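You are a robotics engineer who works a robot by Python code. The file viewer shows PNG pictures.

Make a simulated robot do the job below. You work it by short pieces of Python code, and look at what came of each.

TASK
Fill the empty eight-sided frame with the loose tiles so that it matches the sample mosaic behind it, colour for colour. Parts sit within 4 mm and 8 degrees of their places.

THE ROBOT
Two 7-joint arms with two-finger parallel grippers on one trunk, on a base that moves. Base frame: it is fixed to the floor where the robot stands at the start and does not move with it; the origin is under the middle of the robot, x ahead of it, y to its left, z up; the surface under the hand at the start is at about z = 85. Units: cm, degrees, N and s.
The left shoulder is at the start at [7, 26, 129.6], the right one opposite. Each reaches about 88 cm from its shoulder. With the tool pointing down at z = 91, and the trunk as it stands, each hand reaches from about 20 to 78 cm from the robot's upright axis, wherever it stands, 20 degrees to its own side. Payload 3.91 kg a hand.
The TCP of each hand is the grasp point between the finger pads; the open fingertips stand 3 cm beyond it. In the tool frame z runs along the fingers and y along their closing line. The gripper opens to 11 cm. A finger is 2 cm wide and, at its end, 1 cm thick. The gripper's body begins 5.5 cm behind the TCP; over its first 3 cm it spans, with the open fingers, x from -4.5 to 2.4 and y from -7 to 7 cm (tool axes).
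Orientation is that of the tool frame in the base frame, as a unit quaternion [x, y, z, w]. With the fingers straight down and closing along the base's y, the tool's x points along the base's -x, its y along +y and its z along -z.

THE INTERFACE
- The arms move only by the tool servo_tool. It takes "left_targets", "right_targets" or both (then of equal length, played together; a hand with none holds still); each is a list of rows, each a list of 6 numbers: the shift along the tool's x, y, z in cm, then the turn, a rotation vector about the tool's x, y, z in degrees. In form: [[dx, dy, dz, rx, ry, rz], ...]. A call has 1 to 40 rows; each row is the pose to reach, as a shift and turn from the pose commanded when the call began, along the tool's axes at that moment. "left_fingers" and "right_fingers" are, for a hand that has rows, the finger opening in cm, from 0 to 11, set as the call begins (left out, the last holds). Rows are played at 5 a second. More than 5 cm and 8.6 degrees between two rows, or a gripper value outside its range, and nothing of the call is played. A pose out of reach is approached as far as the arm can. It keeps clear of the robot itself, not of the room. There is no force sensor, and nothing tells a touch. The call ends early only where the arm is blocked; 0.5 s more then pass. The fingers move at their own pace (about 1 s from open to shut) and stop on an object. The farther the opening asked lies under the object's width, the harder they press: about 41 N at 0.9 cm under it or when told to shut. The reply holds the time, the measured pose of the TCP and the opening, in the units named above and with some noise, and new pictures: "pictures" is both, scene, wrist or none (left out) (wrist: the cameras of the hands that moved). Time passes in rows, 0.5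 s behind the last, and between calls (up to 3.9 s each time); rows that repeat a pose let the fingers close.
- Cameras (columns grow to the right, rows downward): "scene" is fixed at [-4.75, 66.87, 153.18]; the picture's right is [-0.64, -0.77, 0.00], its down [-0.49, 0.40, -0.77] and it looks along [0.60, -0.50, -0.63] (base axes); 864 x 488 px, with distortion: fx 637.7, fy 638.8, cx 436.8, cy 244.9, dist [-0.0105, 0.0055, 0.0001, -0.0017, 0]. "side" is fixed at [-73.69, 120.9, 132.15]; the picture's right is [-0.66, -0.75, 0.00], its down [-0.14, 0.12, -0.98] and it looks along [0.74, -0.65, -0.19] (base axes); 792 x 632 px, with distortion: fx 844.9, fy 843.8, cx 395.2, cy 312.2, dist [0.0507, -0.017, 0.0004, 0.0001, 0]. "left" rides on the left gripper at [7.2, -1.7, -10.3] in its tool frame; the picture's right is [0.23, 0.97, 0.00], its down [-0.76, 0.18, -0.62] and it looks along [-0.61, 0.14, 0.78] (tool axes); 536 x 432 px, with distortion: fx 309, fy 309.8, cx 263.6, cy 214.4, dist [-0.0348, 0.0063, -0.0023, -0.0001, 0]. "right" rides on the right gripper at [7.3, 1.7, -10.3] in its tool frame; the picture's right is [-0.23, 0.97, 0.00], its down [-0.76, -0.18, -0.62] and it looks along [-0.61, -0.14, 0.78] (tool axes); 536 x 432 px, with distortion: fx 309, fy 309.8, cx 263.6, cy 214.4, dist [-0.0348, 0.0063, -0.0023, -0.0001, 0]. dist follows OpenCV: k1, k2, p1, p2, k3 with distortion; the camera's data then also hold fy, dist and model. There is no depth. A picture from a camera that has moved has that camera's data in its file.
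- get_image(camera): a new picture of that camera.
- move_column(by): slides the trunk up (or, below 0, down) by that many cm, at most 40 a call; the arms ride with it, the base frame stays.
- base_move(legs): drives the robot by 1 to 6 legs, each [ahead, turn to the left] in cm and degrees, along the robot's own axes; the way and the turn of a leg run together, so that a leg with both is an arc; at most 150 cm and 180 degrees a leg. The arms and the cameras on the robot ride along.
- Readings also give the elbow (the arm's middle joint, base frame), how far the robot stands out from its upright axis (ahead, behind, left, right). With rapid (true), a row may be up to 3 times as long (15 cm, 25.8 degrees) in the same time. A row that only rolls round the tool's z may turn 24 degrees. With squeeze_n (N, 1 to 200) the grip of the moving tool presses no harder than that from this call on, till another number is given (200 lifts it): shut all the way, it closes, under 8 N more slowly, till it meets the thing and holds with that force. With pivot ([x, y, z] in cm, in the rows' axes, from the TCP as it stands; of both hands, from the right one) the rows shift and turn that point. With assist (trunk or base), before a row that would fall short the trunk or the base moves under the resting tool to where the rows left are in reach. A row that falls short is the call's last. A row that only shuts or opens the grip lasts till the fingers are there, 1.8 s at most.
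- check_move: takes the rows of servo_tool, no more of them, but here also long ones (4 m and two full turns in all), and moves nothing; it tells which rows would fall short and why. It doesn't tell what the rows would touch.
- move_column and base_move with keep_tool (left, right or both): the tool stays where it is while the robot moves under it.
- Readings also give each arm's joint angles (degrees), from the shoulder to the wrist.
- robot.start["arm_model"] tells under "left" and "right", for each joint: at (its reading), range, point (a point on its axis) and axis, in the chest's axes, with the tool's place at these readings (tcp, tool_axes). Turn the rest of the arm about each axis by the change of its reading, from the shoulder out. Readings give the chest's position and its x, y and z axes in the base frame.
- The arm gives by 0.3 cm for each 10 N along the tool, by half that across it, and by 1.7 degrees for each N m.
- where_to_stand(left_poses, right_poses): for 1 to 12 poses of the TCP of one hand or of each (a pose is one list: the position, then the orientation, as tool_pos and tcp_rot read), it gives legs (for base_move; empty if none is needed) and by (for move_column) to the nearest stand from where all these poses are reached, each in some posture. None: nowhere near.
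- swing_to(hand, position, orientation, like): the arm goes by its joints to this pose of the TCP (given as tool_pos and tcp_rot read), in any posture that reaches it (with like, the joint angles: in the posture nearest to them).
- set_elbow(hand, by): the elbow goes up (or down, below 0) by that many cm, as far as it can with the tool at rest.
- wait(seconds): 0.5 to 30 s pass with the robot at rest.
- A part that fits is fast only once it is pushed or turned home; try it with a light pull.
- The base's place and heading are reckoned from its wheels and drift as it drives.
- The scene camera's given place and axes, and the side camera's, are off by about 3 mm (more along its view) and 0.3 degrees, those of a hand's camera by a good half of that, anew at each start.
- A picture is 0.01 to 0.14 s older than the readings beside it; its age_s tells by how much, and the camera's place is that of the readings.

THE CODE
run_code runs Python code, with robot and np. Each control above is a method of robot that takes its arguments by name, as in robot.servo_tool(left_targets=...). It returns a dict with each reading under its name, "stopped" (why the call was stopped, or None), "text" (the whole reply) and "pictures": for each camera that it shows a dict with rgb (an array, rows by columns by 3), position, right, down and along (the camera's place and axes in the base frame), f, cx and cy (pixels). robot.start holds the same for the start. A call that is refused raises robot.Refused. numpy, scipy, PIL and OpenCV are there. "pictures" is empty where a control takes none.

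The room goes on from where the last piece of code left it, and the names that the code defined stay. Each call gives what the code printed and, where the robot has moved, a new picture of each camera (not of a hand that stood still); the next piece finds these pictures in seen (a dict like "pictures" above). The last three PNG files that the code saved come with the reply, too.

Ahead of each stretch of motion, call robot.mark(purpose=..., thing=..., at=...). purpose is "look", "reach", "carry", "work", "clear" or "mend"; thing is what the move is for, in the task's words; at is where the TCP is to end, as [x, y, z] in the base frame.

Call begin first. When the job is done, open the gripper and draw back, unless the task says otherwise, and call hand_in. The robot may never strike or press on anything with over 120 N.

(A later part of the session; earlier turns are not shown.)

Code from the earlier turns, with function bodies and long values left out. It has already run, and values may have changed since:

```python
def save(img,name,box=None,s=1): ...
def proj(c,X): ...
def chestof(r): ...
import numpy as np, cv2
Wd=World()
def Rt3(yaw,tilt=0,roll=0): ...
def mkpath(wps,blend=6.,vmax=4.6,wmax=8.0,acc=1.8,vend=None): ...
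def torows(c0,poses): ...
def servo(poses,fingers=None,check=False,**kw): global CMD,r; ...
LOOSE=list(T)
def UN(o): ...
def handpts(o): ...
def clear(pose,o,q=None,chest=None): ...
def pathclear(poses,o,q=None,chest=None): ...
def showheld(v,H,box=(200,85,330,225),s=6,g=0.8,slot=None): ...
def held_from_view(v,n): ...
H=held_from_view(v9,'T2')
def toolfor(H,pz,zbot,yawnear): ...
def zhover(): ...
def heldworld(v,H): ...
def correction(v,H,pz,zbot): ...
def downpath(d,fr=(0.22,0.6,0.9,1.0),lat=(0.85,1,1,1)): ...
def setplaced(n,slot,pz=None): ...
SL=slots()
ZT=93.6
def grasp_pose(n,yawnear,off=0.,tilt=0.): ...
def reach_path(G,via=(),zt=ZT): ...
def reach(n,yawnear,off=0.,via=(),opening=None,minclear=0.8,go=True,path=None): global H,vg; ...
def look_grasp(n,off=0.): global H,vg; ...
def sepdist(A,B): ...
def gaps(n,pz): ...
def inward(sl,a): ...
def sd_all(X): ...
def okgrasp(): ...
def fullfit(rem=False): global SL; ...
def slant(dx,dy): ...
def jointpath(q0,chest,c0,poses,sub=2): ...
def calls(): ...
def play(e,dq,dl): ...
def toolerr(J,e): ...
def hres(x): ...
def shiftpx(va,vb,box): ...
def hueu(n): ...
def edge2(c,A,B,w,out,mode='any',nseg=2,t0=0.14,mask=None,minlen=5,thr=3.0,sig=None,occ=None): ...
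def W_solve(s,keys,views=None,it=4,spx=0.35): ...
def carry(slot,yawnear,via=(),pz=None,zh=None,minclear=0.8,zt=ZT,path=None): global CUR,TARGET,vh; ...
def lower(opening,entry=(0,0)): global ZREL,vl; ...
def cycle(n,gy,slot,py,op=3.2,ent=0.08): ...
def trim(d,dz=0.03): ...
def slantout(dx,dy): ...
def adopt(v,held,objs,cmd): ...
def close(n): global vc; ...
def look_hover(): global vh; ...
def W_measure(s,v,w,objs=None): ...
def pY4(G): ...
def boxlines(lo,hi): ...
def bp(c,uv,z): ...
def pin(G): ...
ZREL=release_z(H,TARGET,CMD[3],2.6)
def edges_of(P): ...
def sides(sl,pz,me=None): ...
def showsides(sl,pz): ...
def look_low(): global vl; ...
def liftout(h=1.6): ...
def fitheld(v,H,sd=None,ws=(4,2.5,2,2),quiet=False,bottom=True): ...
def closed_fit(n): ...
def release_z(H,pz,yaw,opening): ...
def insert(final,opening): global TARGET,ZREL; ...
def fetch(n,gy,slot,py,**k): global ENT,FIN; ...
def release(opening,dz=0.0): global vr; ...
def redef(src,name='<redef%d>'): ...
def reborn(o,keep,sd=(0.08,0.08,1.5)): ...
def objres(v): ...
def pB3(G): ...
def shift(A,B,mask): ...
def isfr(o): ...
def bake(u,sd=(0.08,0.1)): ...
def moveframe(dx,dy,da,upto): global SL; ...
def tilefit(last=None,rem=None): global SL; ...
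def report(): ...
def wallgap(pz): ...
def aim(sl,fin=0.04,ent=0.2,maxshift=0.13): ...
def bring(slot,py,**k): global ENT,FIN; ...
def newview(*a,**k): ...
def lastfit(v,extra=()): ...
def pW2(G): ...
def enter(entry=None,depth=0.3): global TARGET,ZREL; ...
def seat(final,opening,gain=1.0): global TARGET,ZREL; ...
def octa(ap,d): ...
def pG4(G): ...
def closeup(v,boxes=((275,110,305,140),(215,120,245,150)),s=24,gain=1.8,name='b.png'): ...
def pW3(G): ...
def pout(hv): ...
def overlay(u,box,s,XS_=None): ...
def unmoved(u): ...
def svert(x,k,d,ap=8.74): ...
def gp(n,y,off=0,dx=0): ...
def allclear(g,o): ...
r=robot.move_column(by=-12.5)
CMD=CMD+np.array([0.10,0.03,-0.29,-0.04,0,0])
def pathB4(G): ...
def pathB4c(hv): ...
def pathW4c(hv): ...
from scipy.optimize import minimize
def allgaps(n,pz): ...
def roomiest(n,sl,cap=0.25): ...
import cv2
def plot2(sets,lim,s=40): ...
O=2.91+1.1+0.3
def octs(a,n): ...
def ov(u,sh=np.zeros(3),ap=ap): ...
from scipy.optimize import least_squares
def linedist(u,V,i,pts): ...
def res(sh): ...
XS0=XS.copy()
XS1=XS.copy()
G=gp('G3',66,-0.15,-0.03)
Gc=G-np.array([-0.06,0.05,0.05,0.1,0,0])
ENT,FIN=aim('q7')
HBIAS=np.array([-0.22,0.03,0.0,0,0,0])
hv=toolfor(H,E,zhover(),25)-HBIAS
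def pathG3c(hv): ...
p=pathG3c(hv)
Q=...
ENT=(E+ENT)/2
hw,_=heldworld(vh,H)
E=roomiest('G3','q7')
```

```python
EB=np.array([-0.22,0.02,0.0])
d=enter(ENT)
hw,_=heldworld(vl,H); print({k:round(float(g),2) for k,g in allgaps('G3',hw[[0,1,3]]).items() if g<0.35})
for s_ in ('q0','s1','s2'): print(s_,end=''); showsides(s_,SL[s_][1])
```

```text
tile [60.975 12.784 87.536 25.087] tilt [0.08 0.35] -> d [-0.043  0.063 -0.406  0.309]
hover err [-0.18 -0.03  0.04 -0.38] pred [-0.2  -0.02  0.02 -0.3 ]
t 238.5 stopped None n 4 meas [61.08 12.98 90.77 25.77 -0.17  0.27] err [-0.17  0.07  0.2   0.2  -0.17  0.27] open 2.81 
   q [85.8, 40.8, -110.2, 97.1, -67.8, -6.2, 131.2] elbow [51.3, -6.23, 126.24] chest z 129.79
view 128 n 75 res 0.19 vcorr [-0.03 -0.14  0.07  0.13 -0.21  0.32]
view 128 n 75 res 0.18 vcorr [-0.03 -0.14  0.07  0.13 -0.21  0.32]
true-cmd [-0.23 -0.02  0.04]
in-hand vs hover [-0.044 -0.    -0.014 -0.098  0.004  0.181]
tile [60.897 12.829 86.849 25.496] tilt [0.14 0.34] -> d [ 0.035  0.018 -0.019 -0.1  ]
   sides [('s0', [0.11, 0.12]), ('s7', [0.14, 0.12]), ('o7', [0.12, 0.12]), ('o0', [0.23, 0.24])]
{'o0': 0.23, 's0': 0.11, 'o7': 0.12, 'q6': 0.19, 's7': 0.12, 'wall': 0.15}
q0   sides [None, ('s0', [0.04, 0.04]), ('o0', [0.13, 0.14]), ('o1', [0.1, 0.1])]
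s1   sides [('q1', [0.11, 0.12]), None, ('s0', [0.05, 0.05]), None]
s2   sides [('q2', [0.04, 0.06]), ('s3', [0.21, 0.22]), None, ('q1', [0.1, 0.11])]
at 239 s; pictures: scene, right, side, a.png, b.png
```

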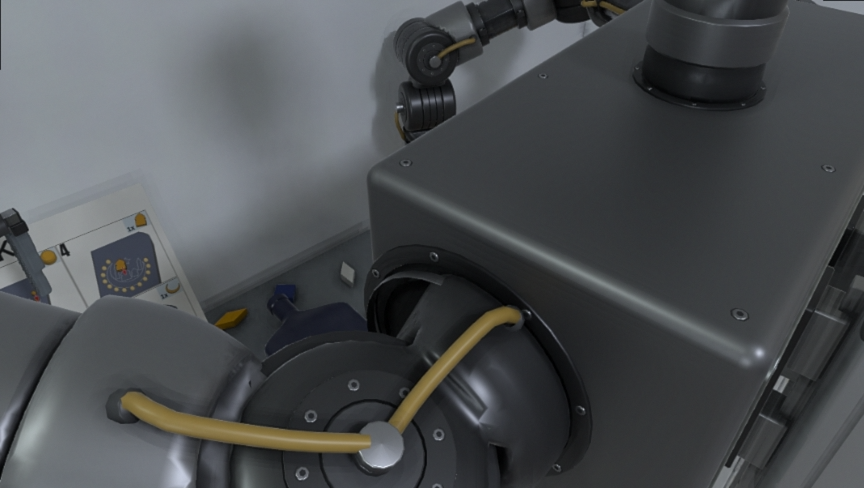

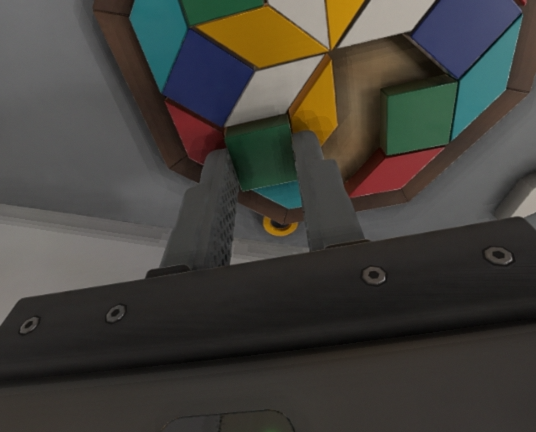

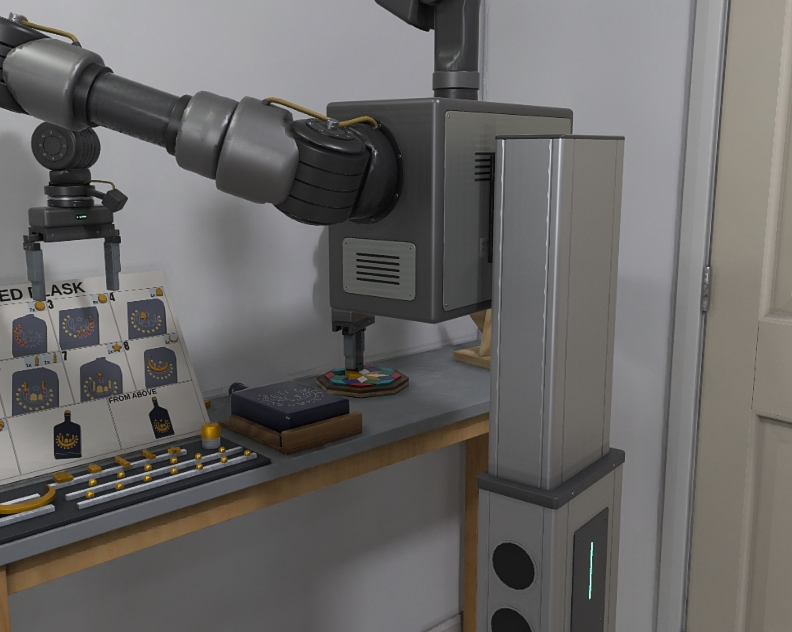

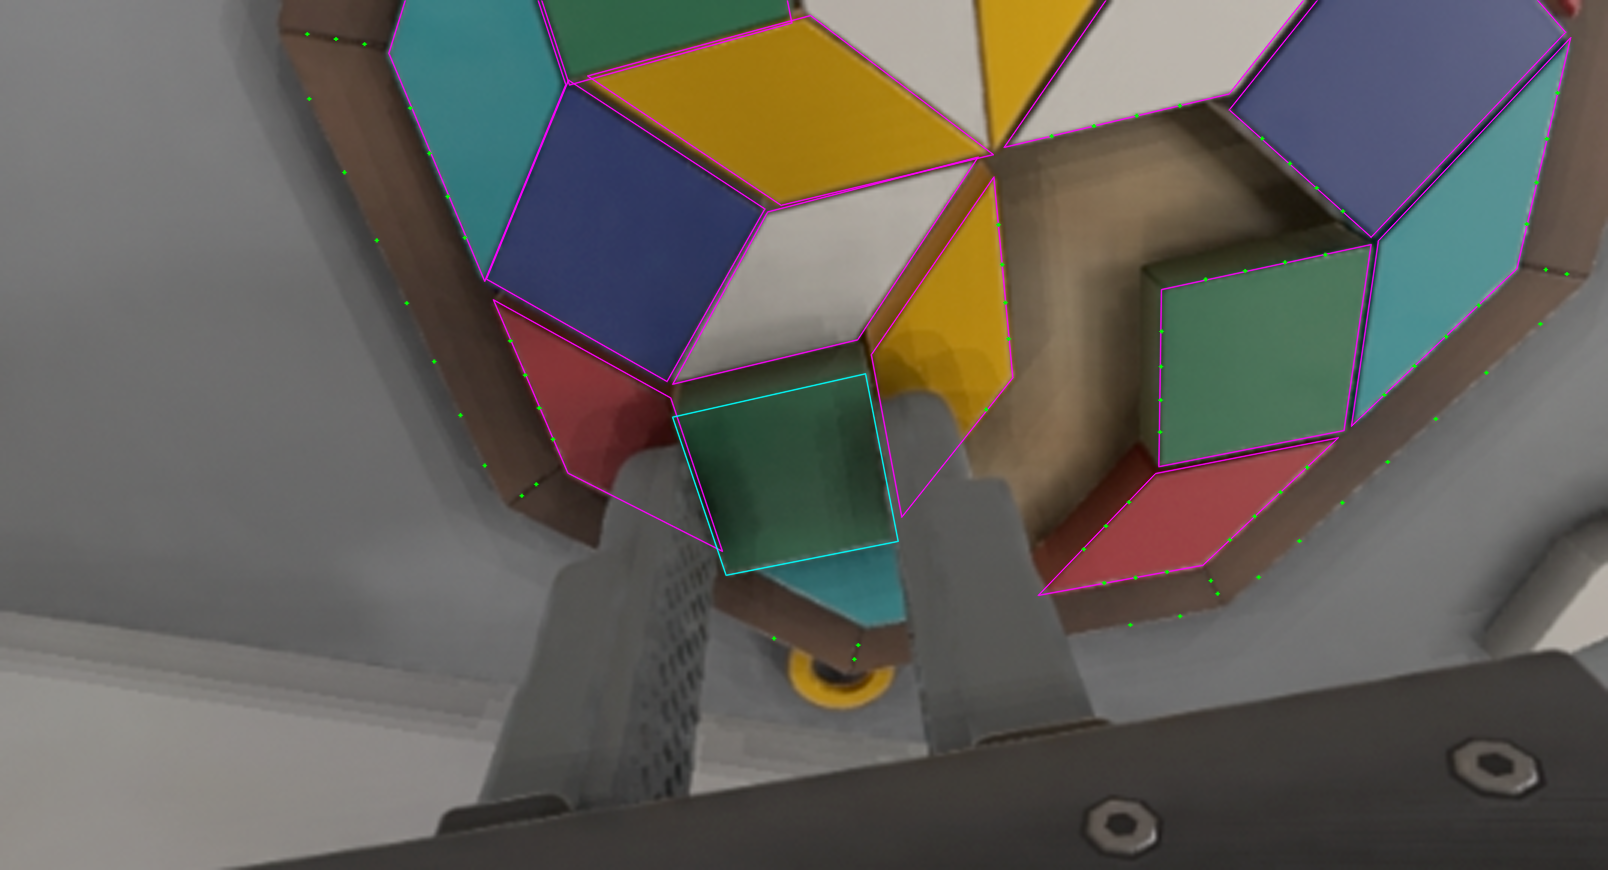

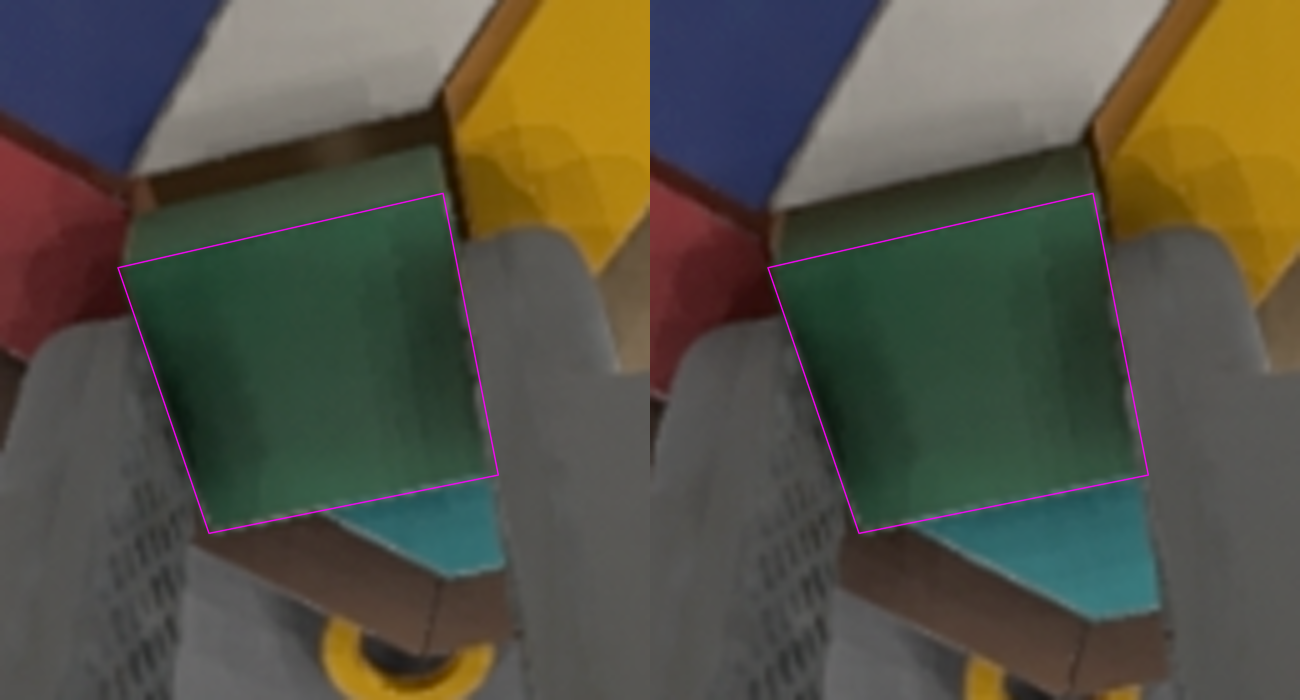

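```python
hw,_=heldworld(vl,H); F2=hw[[0,1,3]].copy(); F2[2]+=360; F2[:2]+=0.03*np.array([0.43,-0.9])+0.01*np.array([0.9,0.43]); showsides('q7',F2); print(wallgap(F2))
d=seat(F2,3.6); print('drop',ZREL-Wd.p['fz'][1]); hw,_=heldworld(vl,H); print(wallgap(hw[[0,1,3]]))
```

```text
sides [('s0', [0.14, 0.15]), ('s7', [0.15, 0.13]), ('o7', [0.09, 0.09]), ('o0', [0.21, 0.23])]
(np.float64(0.16108882280922643), array([ 0.94, -0.34]))
tile [60.897 12.829 86.849 25.496] tilt [0.14 0.34] -> d [ 0.022 -0.023 -0.355  0.   ]
t 239.2 stopped None n 3 meas [61.14 12.95 90.35 25.77 -0.17  0.27] err [-0.13  0.06  0.13  0.2  -0.17  0.27] open 2.81 
   q [85.5, 40.7, -110.2, 96.7, -67.5, -6.4, 131.0] elbow [51.54, -6.19, 126.09] chest z 129.79
view 129 n 75 res 0.21 vcorr [ 0.02 -0.08 -0.03  0.12 -0.2   0.29]
view 129 n 75 res 0.21 vcorr [ 0.02 -0.08 -0.03  0.12 -0.2   0.29]
true-cmd [-0.22  0.02  0.09]
in-hand vs hover [ 0.017 -0.    -0.006 -0.23   0.017  0.034]
tile [60.932 12.849 86.543 25.498] tilt [0.12 0.33] -> d [-0.013 -0.043 -0.049 -0.002]
   sides [('s0', [0.11, 0.12]), ('s7', [0.18, 0.16]), ('o7', [0.12, 0.12]), ('o0', [0.18, 0.2])]
drop 0.4909020965265256
(np.float64(0.16336796882146132), array([ 0.94, -0.34]))
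at 239 s; pictures: scene, side, a.png, b.png
```

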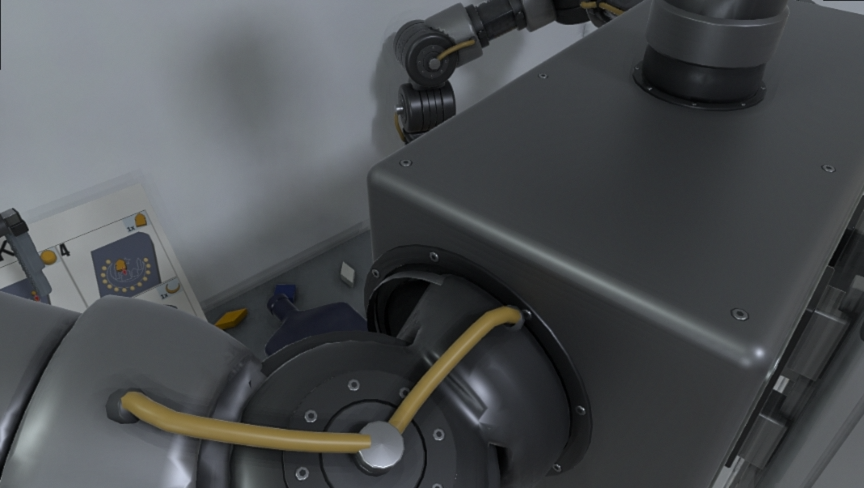

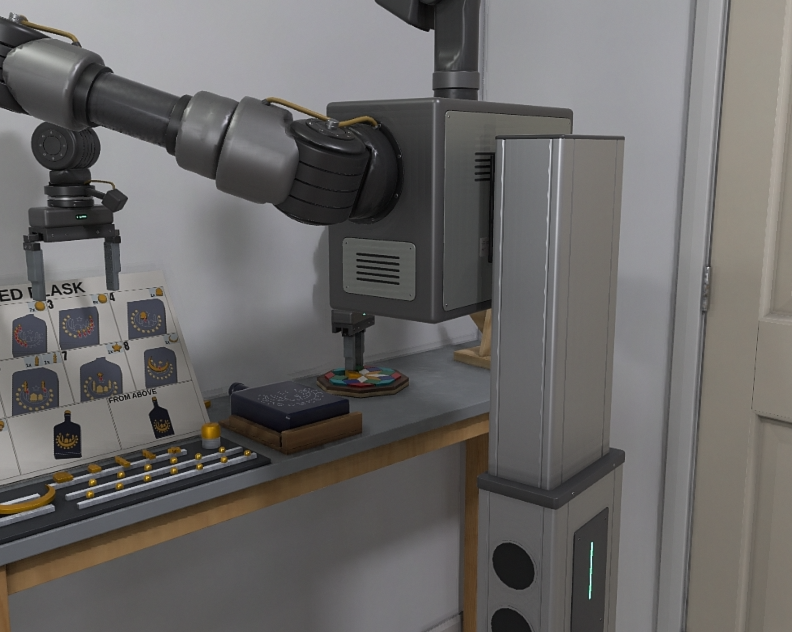

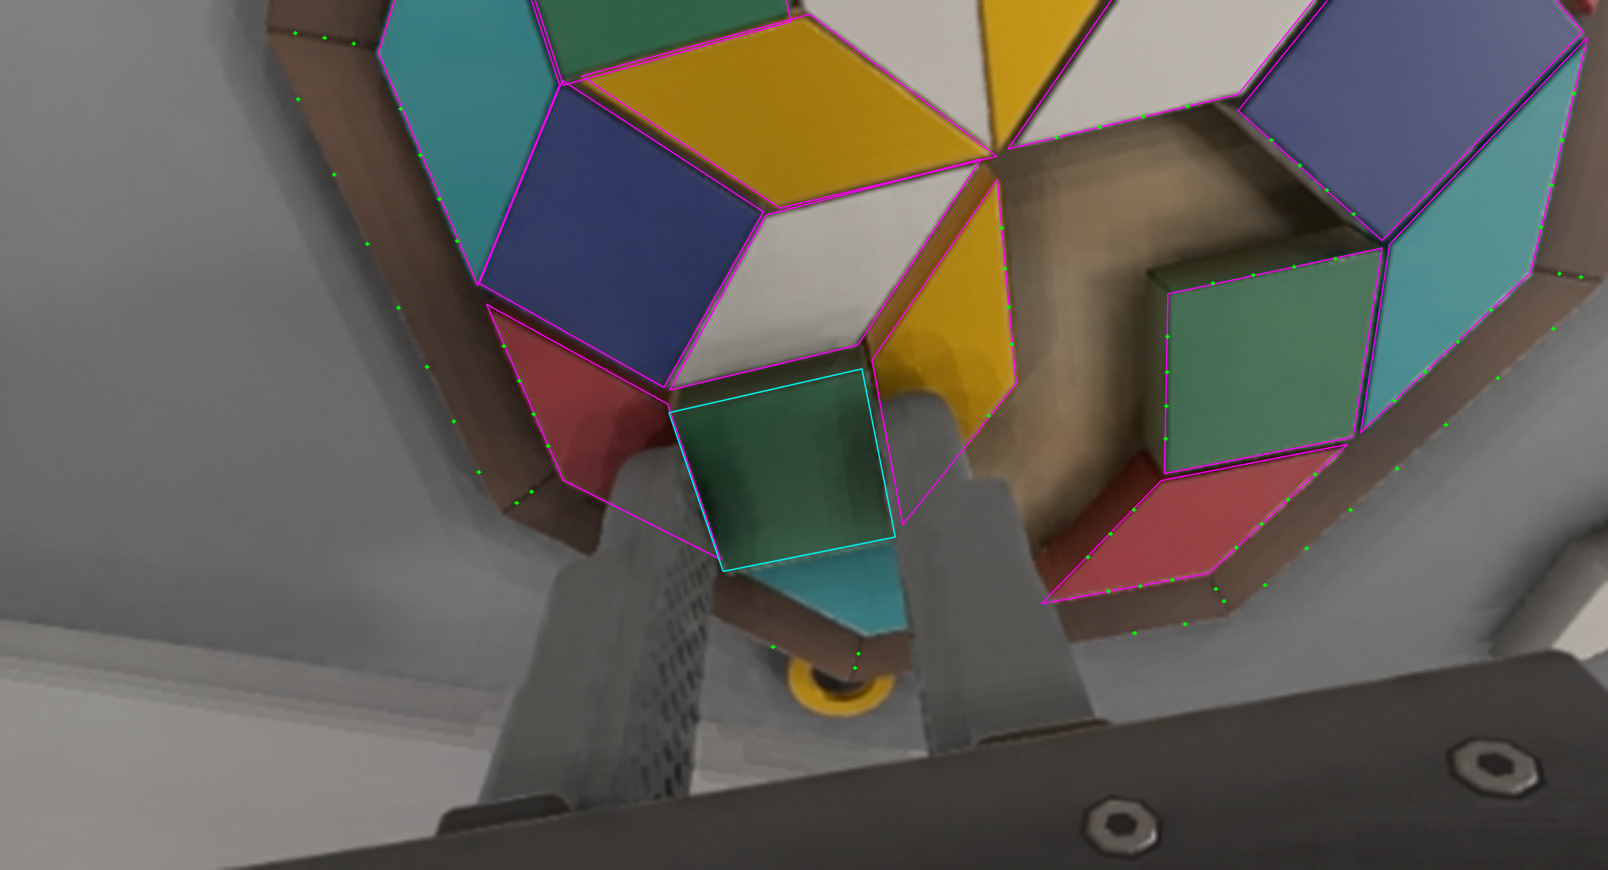

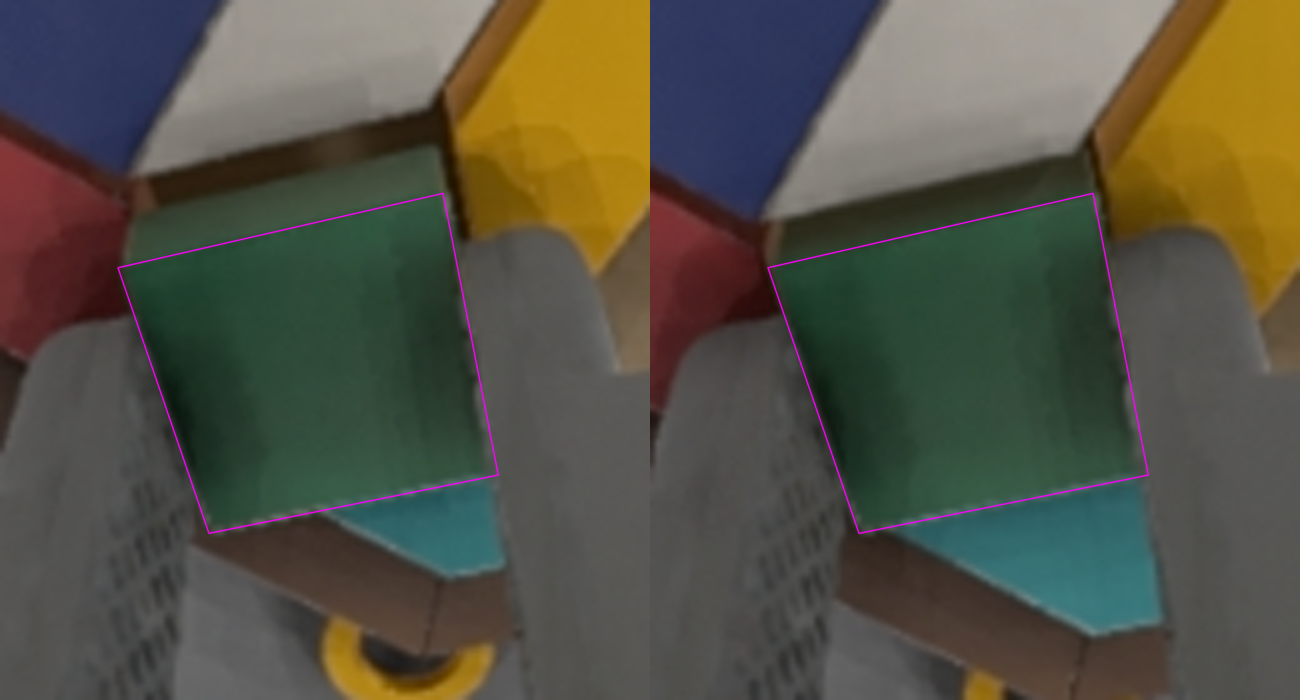

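```python
release(3.6)
for n in LOOSE: print(n,Wd.p[n],[u['id'] for u in Wd.views if n in u['objs'] and any(k[0]==n for k in Wd.meas.get(u['id'],{}))][-12:])
# pictures in which the flask neck is in view
cands=[]
for u in Wd.views:
    q=proj(u,np.array([[60,43,88.5],[63,39.4,86.3],[63.2,48,86.3]]))
    if u.get('cam')in('right','left') and (q[:2]>5).all() and (q[:2,0]<530).all() and (q[:2,1]<300).all(): cands.append(u); print(u['id'],u['cam'],np.round(u['position'],1),q.round(0).tolist())
```

```text
t 239.8 stopped None n 1 meas [61.15 12.95 90.33 25.77 -0.17  0.27] err [-0.12  0.06  0.11  0.2  -0.17  0.27] open 3.63 
   q [85.5, 40.6, -110.2, 96.7, -67.5, -6.3, 130.9] elbow [51.54, -6.19, 126.09] chest z 129.79
view 130 n 75 res 0.17 vcorr [ 0.03 -0.08 -0.03  0.1  -0.21  0.28]
view 130 n 75 res 0.17 vcorr [ 0.03 -0.08 -0.03  0.1  -0.21  0.29]
placed G3f q7 moved at release [0. 0. 0.] off slot [-0.085  0.007  0.24 ]
   sides [('s0', [0.11, 0.12]), ('s7', [0.18, 0.16]), ('o7', [0.12, 0.12]), ('o0', [0.18, 0.2])]
Y1 [63.29 48.17 93.12] []
B1 [63.11 39.42 50.9 ] []
W1 [ 60.63  29.65 -18.1 ] []
1 left [ 45.9  27.5 124.6] [[357.0, 143.0], [320.0, 150.0], [377.0, 164.0]]
6 right [ 53.3   1.8 121.4] [[214.0, 284.0], [196.0, 259.0], [200.0, 291.0]]
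at 240 s; pictures: scene, right, side, c.png
```

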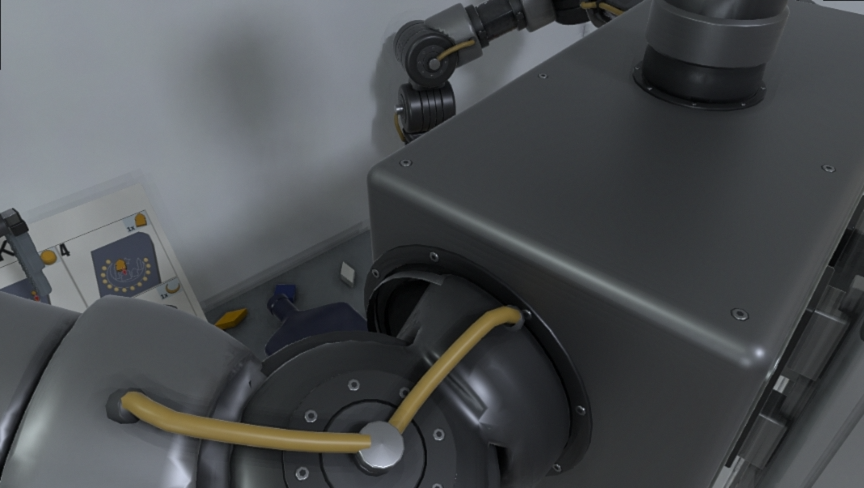

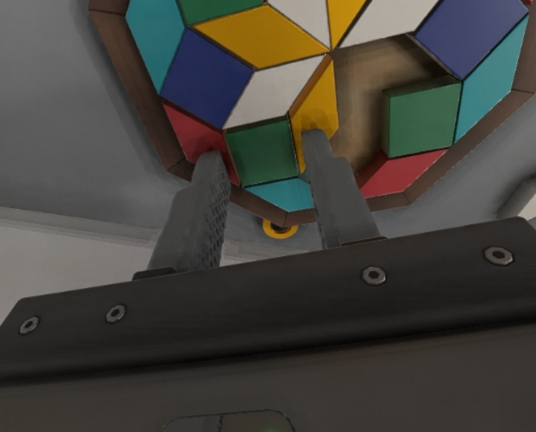

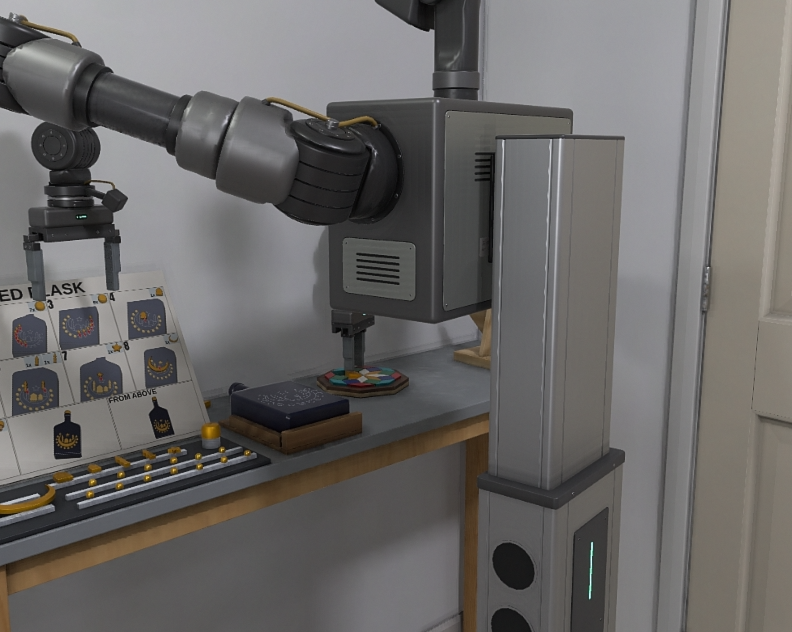

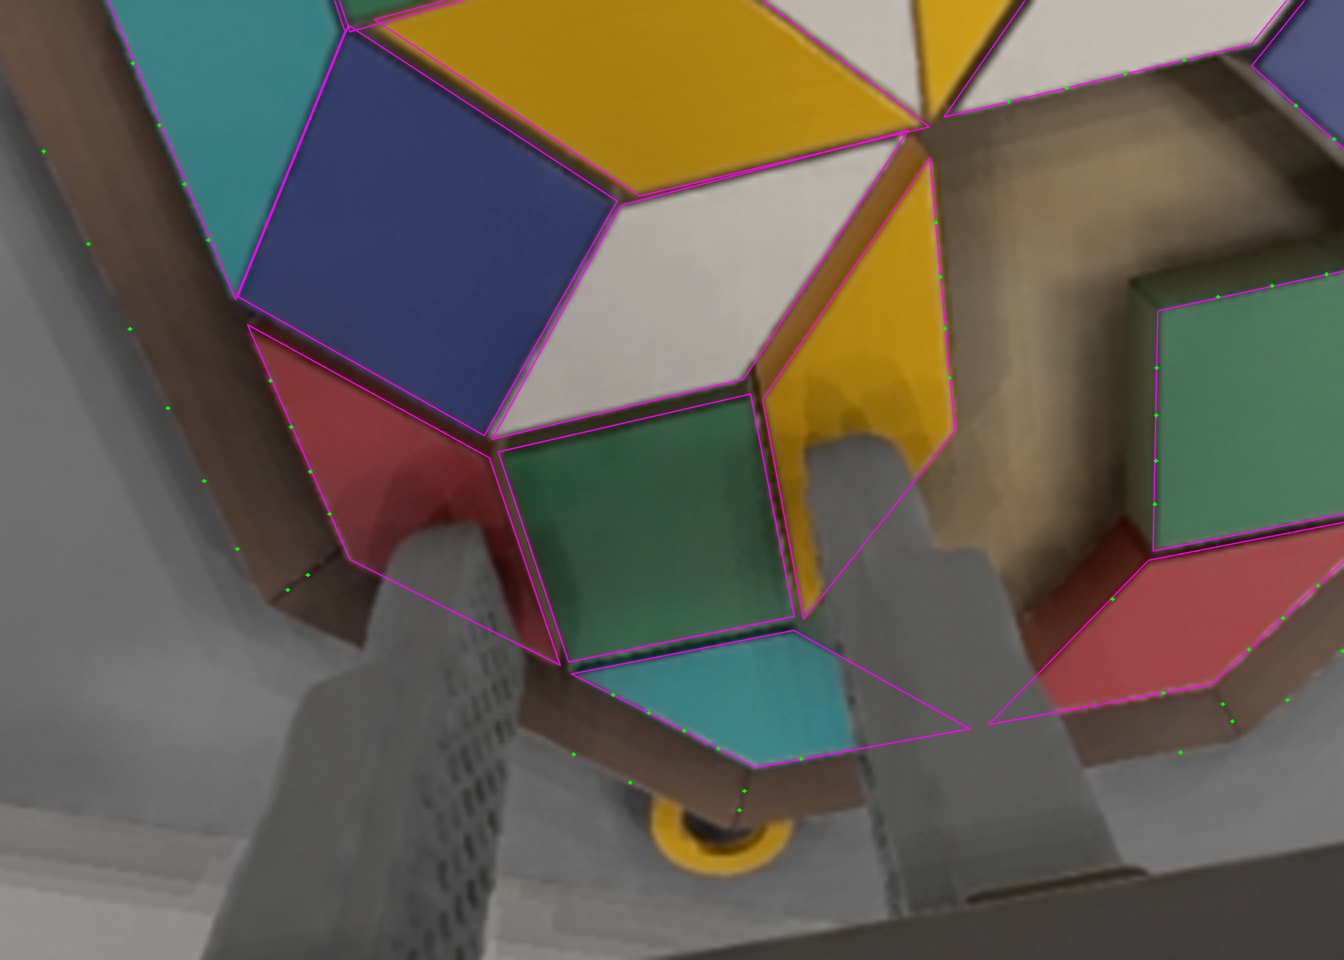

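```python
print([(u['id'],u['cam']) for u in Wd.views[:12]])
def crop(u,box,s,pts=None,gain=1.6):
    x0,y0,x1,y1=box; im=cv2.resize(u['rgb'][y0:y1,x0:x1],None,fx=s,fy=s,interpolation=cv2.INTER_CUBIC); im=np.clip(im*gain,0,255).astype(np.uint8)
    if pts is not None:
        for a,b in proj(u,pts):
            if a>-5000: cv2.circle(im,(int((a-x0+.5)*s),int((b-y0+.5)*s)),1,(255,0,255),-1)
    return im
def tileline(n):
    V=Wd.pts(n,'t',UN(n)); return np.concatenate([np.linspace(V[i],V[(i+1)%4],8) for i in range(4)])
u1=Wd.views[1]; u0=Wd.views[0]; T3=np.concatenate([tileline(n) for n in LOOSE])
save(np.concatenate([crop(u1,(290,100,410,200),8,T3),crop(u0,(205,265,325,365),8,T3)],1),'a.png')
print(u0['cam'],u1['cam'])
```

```text
[(0, 'right'), (1, 'left'), (2, 'scene'), (3, 'right'), (4, 'right'), (5, 'right'), (6, 'right'), (7, 'right'), (8, 'right'), (9, 'right'), (10, 'right'), (11, 'right')]
right left
at 240 s; pictures: a.png
```

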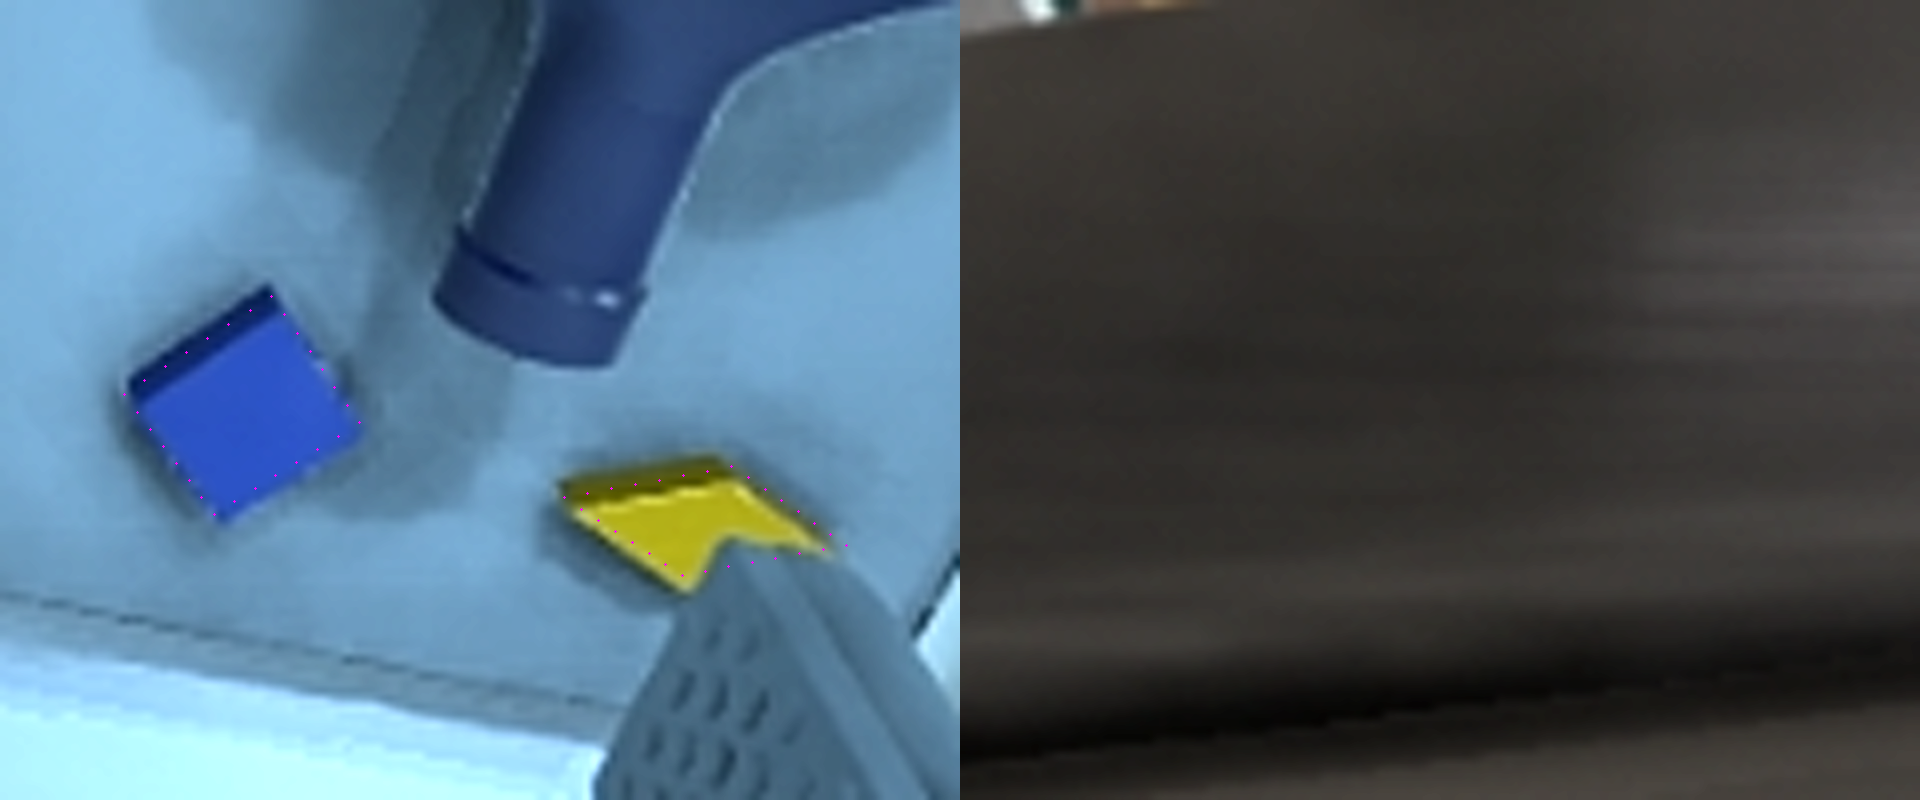

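```python
def truecam(u):
    c=Wd.cam(u,Wd.p) if hasattr(Wd,'cam') else None
    return c
print([m for m in dir(Wd) if not m.startswith('_')])
u2=Wd.views[2]
save(crop(u2,(205,265,325,365),10,T3,2.2),'a.png')
```

```text
['add', 'cam', 'deps', 'filled', 'meas', 'measure', 'p', 'prior', 'pts', 'sd', 'set', 'show', 'solve', 'useib', 'views', 'vres']
at 240 s; pictures: a.png
```

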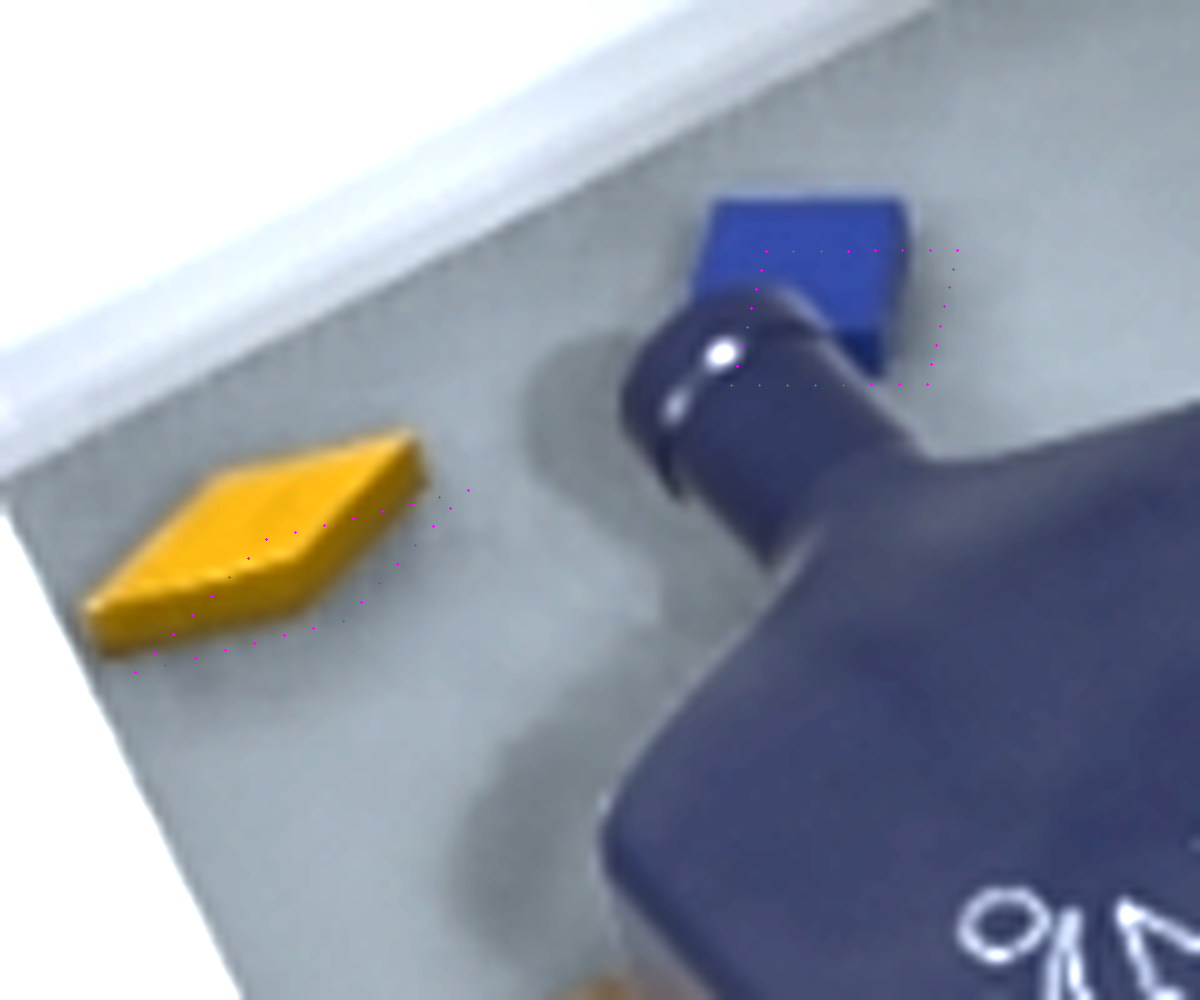

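```python
c1,c2=unmoved(u1),unmoved(u2)
def px(box,s,p): return np.array(p,float)/s-0.5+box[:2]
b1=np.array((290,100,410,200)); b2=np.array((205,265,325,365))
end1=[px(b1,8,p) for p in[(434,297),(470,335),(520,358),(580,367),(608,362)]]
back1=[px(b1,8,p) for p in[(459,230),(500,262),(560,290),(648,290)]]
end2=[px(b2,10,p) for p in[(621,400),(635,350),(680,308),(740,285),(780,285)]]
back2=[px(b2,10,p) for p in[(680,500),(828,335)]]
def ring(x,t):
    a=np.radians(np.arange(0,360,2)); ax=np.array([np.cos(np.radians(x[3])),np.sin(np.radians(x[3])),0]); sx=np.array([-ax[1],ax[0],0])
    return x[:3]-t*ax+x[4]*(np.outer(np.cos(a),sx)+np.outer(np.sin(a),[0,0,1]))
def res(x):
    R_=[]
    for c,pts,t in((c1,end1,0),(c1,back1,x[5]),(c2,end2,0),(c2,back2,x[5])):
        q=proj(c,ring(x,t)); q=np.concatenate([np.linspace(q[i],q[(i+1)%len(q)],5) for i in range(len(q))])
        R_+=[np.linalg.norm(q-p_,axis=1).min() for p_ in pts]
    return np.r_[R_,(x[3]+2)/10]
o=least_squares(res,[60,42.8,88.6,-2,1.6,1.3],diff_step=1e-3,x_scale=[1,1,1,10,1,1]); print(o.x,res(o.x).round(1)); NK=o.x
RP=np.r_[ring(NK,0)[::4],ring(NK,NK[5])[::4],T3]
save(np.concatenate([crop(c1,tuple(b1),8,RP),crop(c2,tuple(b2),8,RP,2.2)],1),'a.png')
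```

```text
[60.05 42.3  88.34 -0.58  1.44  1.72] [1.5 3.1 3.8 0.3 3.  0.4 0.2 0.  1.4 1.1 1.5 1.8 1.2 0.5 0.6 1.1 0.1]
at 240 s; pictures: a.png
```

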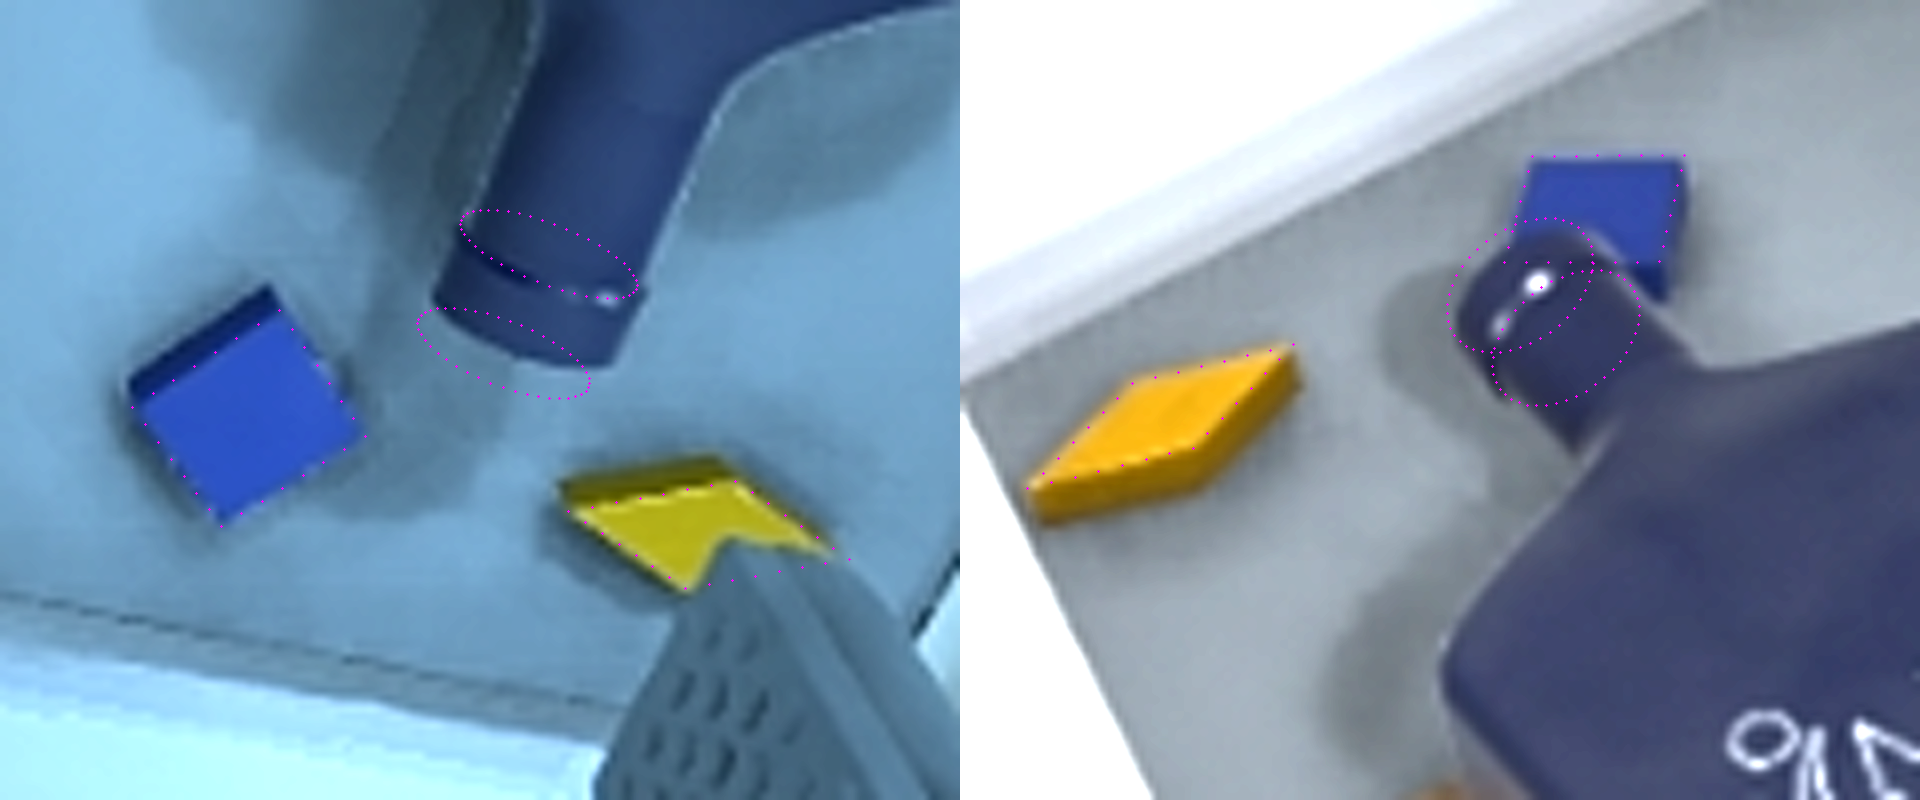

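```python
def res(x):
    R_=[]
    for c,pts,t in((c1,end1,0),(c1,back1,x[5]),(c2,end2,0),(c2,back2,x[5])):
        Rg=ring(x,t); cen=Rg.mean(0); w=c['position']-cen; w[0]=0; w/=np.linalg.norm(w); vis=(Rg-cen)@w>-0.35
        q=proj(c,Rg); q=np.concatenate([np.linspace(q[i],q[(i+1)%len(q)],8) for i in range(len(q)) if vis[i]])
        R_+=[np.linalg.norm(q-p_,axis=1).min() for p_ in pts]
    return np.r_[R_,(x[3]+2)/10]
o=minimize(lambda x:(res(x)**2).sum(),[59.4,42.4,88.3,-2,1.5,1.2],method='Nelder-Mead',options=dict(maxiter=1500,initial_simplex=np.array([59.4,42.4,88.3,-2,1.5,1.2])+np.r_[np.zeros((1,6)),np.diag([.2,.2,.2,2,.1,.2])])); print(o.x,res(o.x).round(1)); NK=o.x
RP=np.r_[ring(NK,0)[::4],ring(NK,NK[5])[::4],T3]
save(np.concatenate([crop(c1,tuple(b1),8,RP),crop(c2,tuple(b2),8,RP,2.2)],1),'a.png')
def neckdist(X):
    ax=np.array([np.cos(np.radians(NK[3])),np.sin(np.radians(NK[3])),0]); d=X-NK[:3]; t=d@ax; rr=np.linalg.norm(d-np.outer(t,ax),axis=1)-NK[4]
    return np.hypot(np.maximum(t,0),np.maximum(rr,0))+np.minimum(np.maximum(t,rr),0)
for o_ in (3.7,4.0):
  for off in(0,-0.15,0.2):
    for dx in(0,0.4,0.7):
        g=gp('B1',51,off,dx); X=handpts(o_)@Rt3(*g[3:]).T+g[:3]; print(o_,off,dx,g[:4].round(1),'neck %.2f'%neckdist(X).min(),allclear(g,o_))
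```

```text
[59.42 42.3  88.47 -1.11  1.56  1.16] [0.4 0.2 0.1 0.4 0.4 0.2 0.1 0.  0.  0.  0.5 0.2 0.  0.1 0.1 0.1 0.1]
3.7 0 0 [63.1 39.4 88.9 50.9] neck 0.41 {'backwall': 1.26, 'flask': -0.24}
3.7 0 0.4 [62.9 39.1 88.9 50.9] neck 0.51 {'backwall': 1.52, 'flask': -0.41}
3.7 0 0.7 [62.7 38.9 88.9 50.9] neck 0.44 {'backwall': 1.72, 'flask': -0.18}
3.7 -0.15 0 [63.2 39.3 88.9 50.9] neck 0.56 {'backwall': 1.15, 'flask': -0.12}
3.7 -0.15 0.4 [63.  39.  88.9 50.9] neck 0.63 {'backwall': 1.41, 'flask': -0.32}
3.7 -0.15 0.7 [62.8 38.8 88.9 50.9] neck 0.58 {'backwall': 1.61, 'flask': -0.08}
3.7 0.2 0 [63.  39.5 88.9 50.9] neck 0.22 {'backwall': 1.41, 'flask': -0.4}
3.7 0.2 0.4 [62.7 39.2 88.9 50.9] neck 0.37 {'backwall': 1.67, 'flask': -0.54}
3.7 0.2 0.7 [62.5 39.  88.9 50.9] neck 0.27 {'backwall': 1.87, 'flask': -0.33}
4.0 0 0 [63.1 39.4 88.9 50.9] neck 0.27 {'backwall': 1.26, 'flask': -0.36}
4.0 0 0.4 [62.9 39.1 88.9 50.9] neck 0.40 {'backwall': 1.52, 'flask': -0.51}
4.0 0 0.7 [62.7 38.9 88.9 50.9] neck 0.31 {'backwall': 1.72, 'flask': -0.29}
4.0 -0.15 0 [63.2 39.3 88.9 50.9] neck 0.41 {'backwall': 1.15, 'flask': -0.24}
4.0 -0.15 0.4 [63.  39.  88.9 50.9] neck 0.51 {'backwall': 1.41, 'flask': -0.41}
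4.0 -0.15 0.7 [62.8 38.8 88.9 50.9] neck 0.44 {'backwall': 1.61, 'flask': -0.18}
4.0 0.2 0 [63.  39.5 88.9 50.9] neck 0.09 {'backwall': 1.41, 'flask': -0.51}
4.0 0.2 0.4 [62.7 39.2 88.9 50.9] neck 0.28 {'backwall': 1.67, 'flask': -0.63}
4.0 0.2 0.7 [62.5 39.  88.9 50.9] neck 0.15 {'backwall': 1.87, 'flask': -0.45}
at 240 s; pictures: a.png
```

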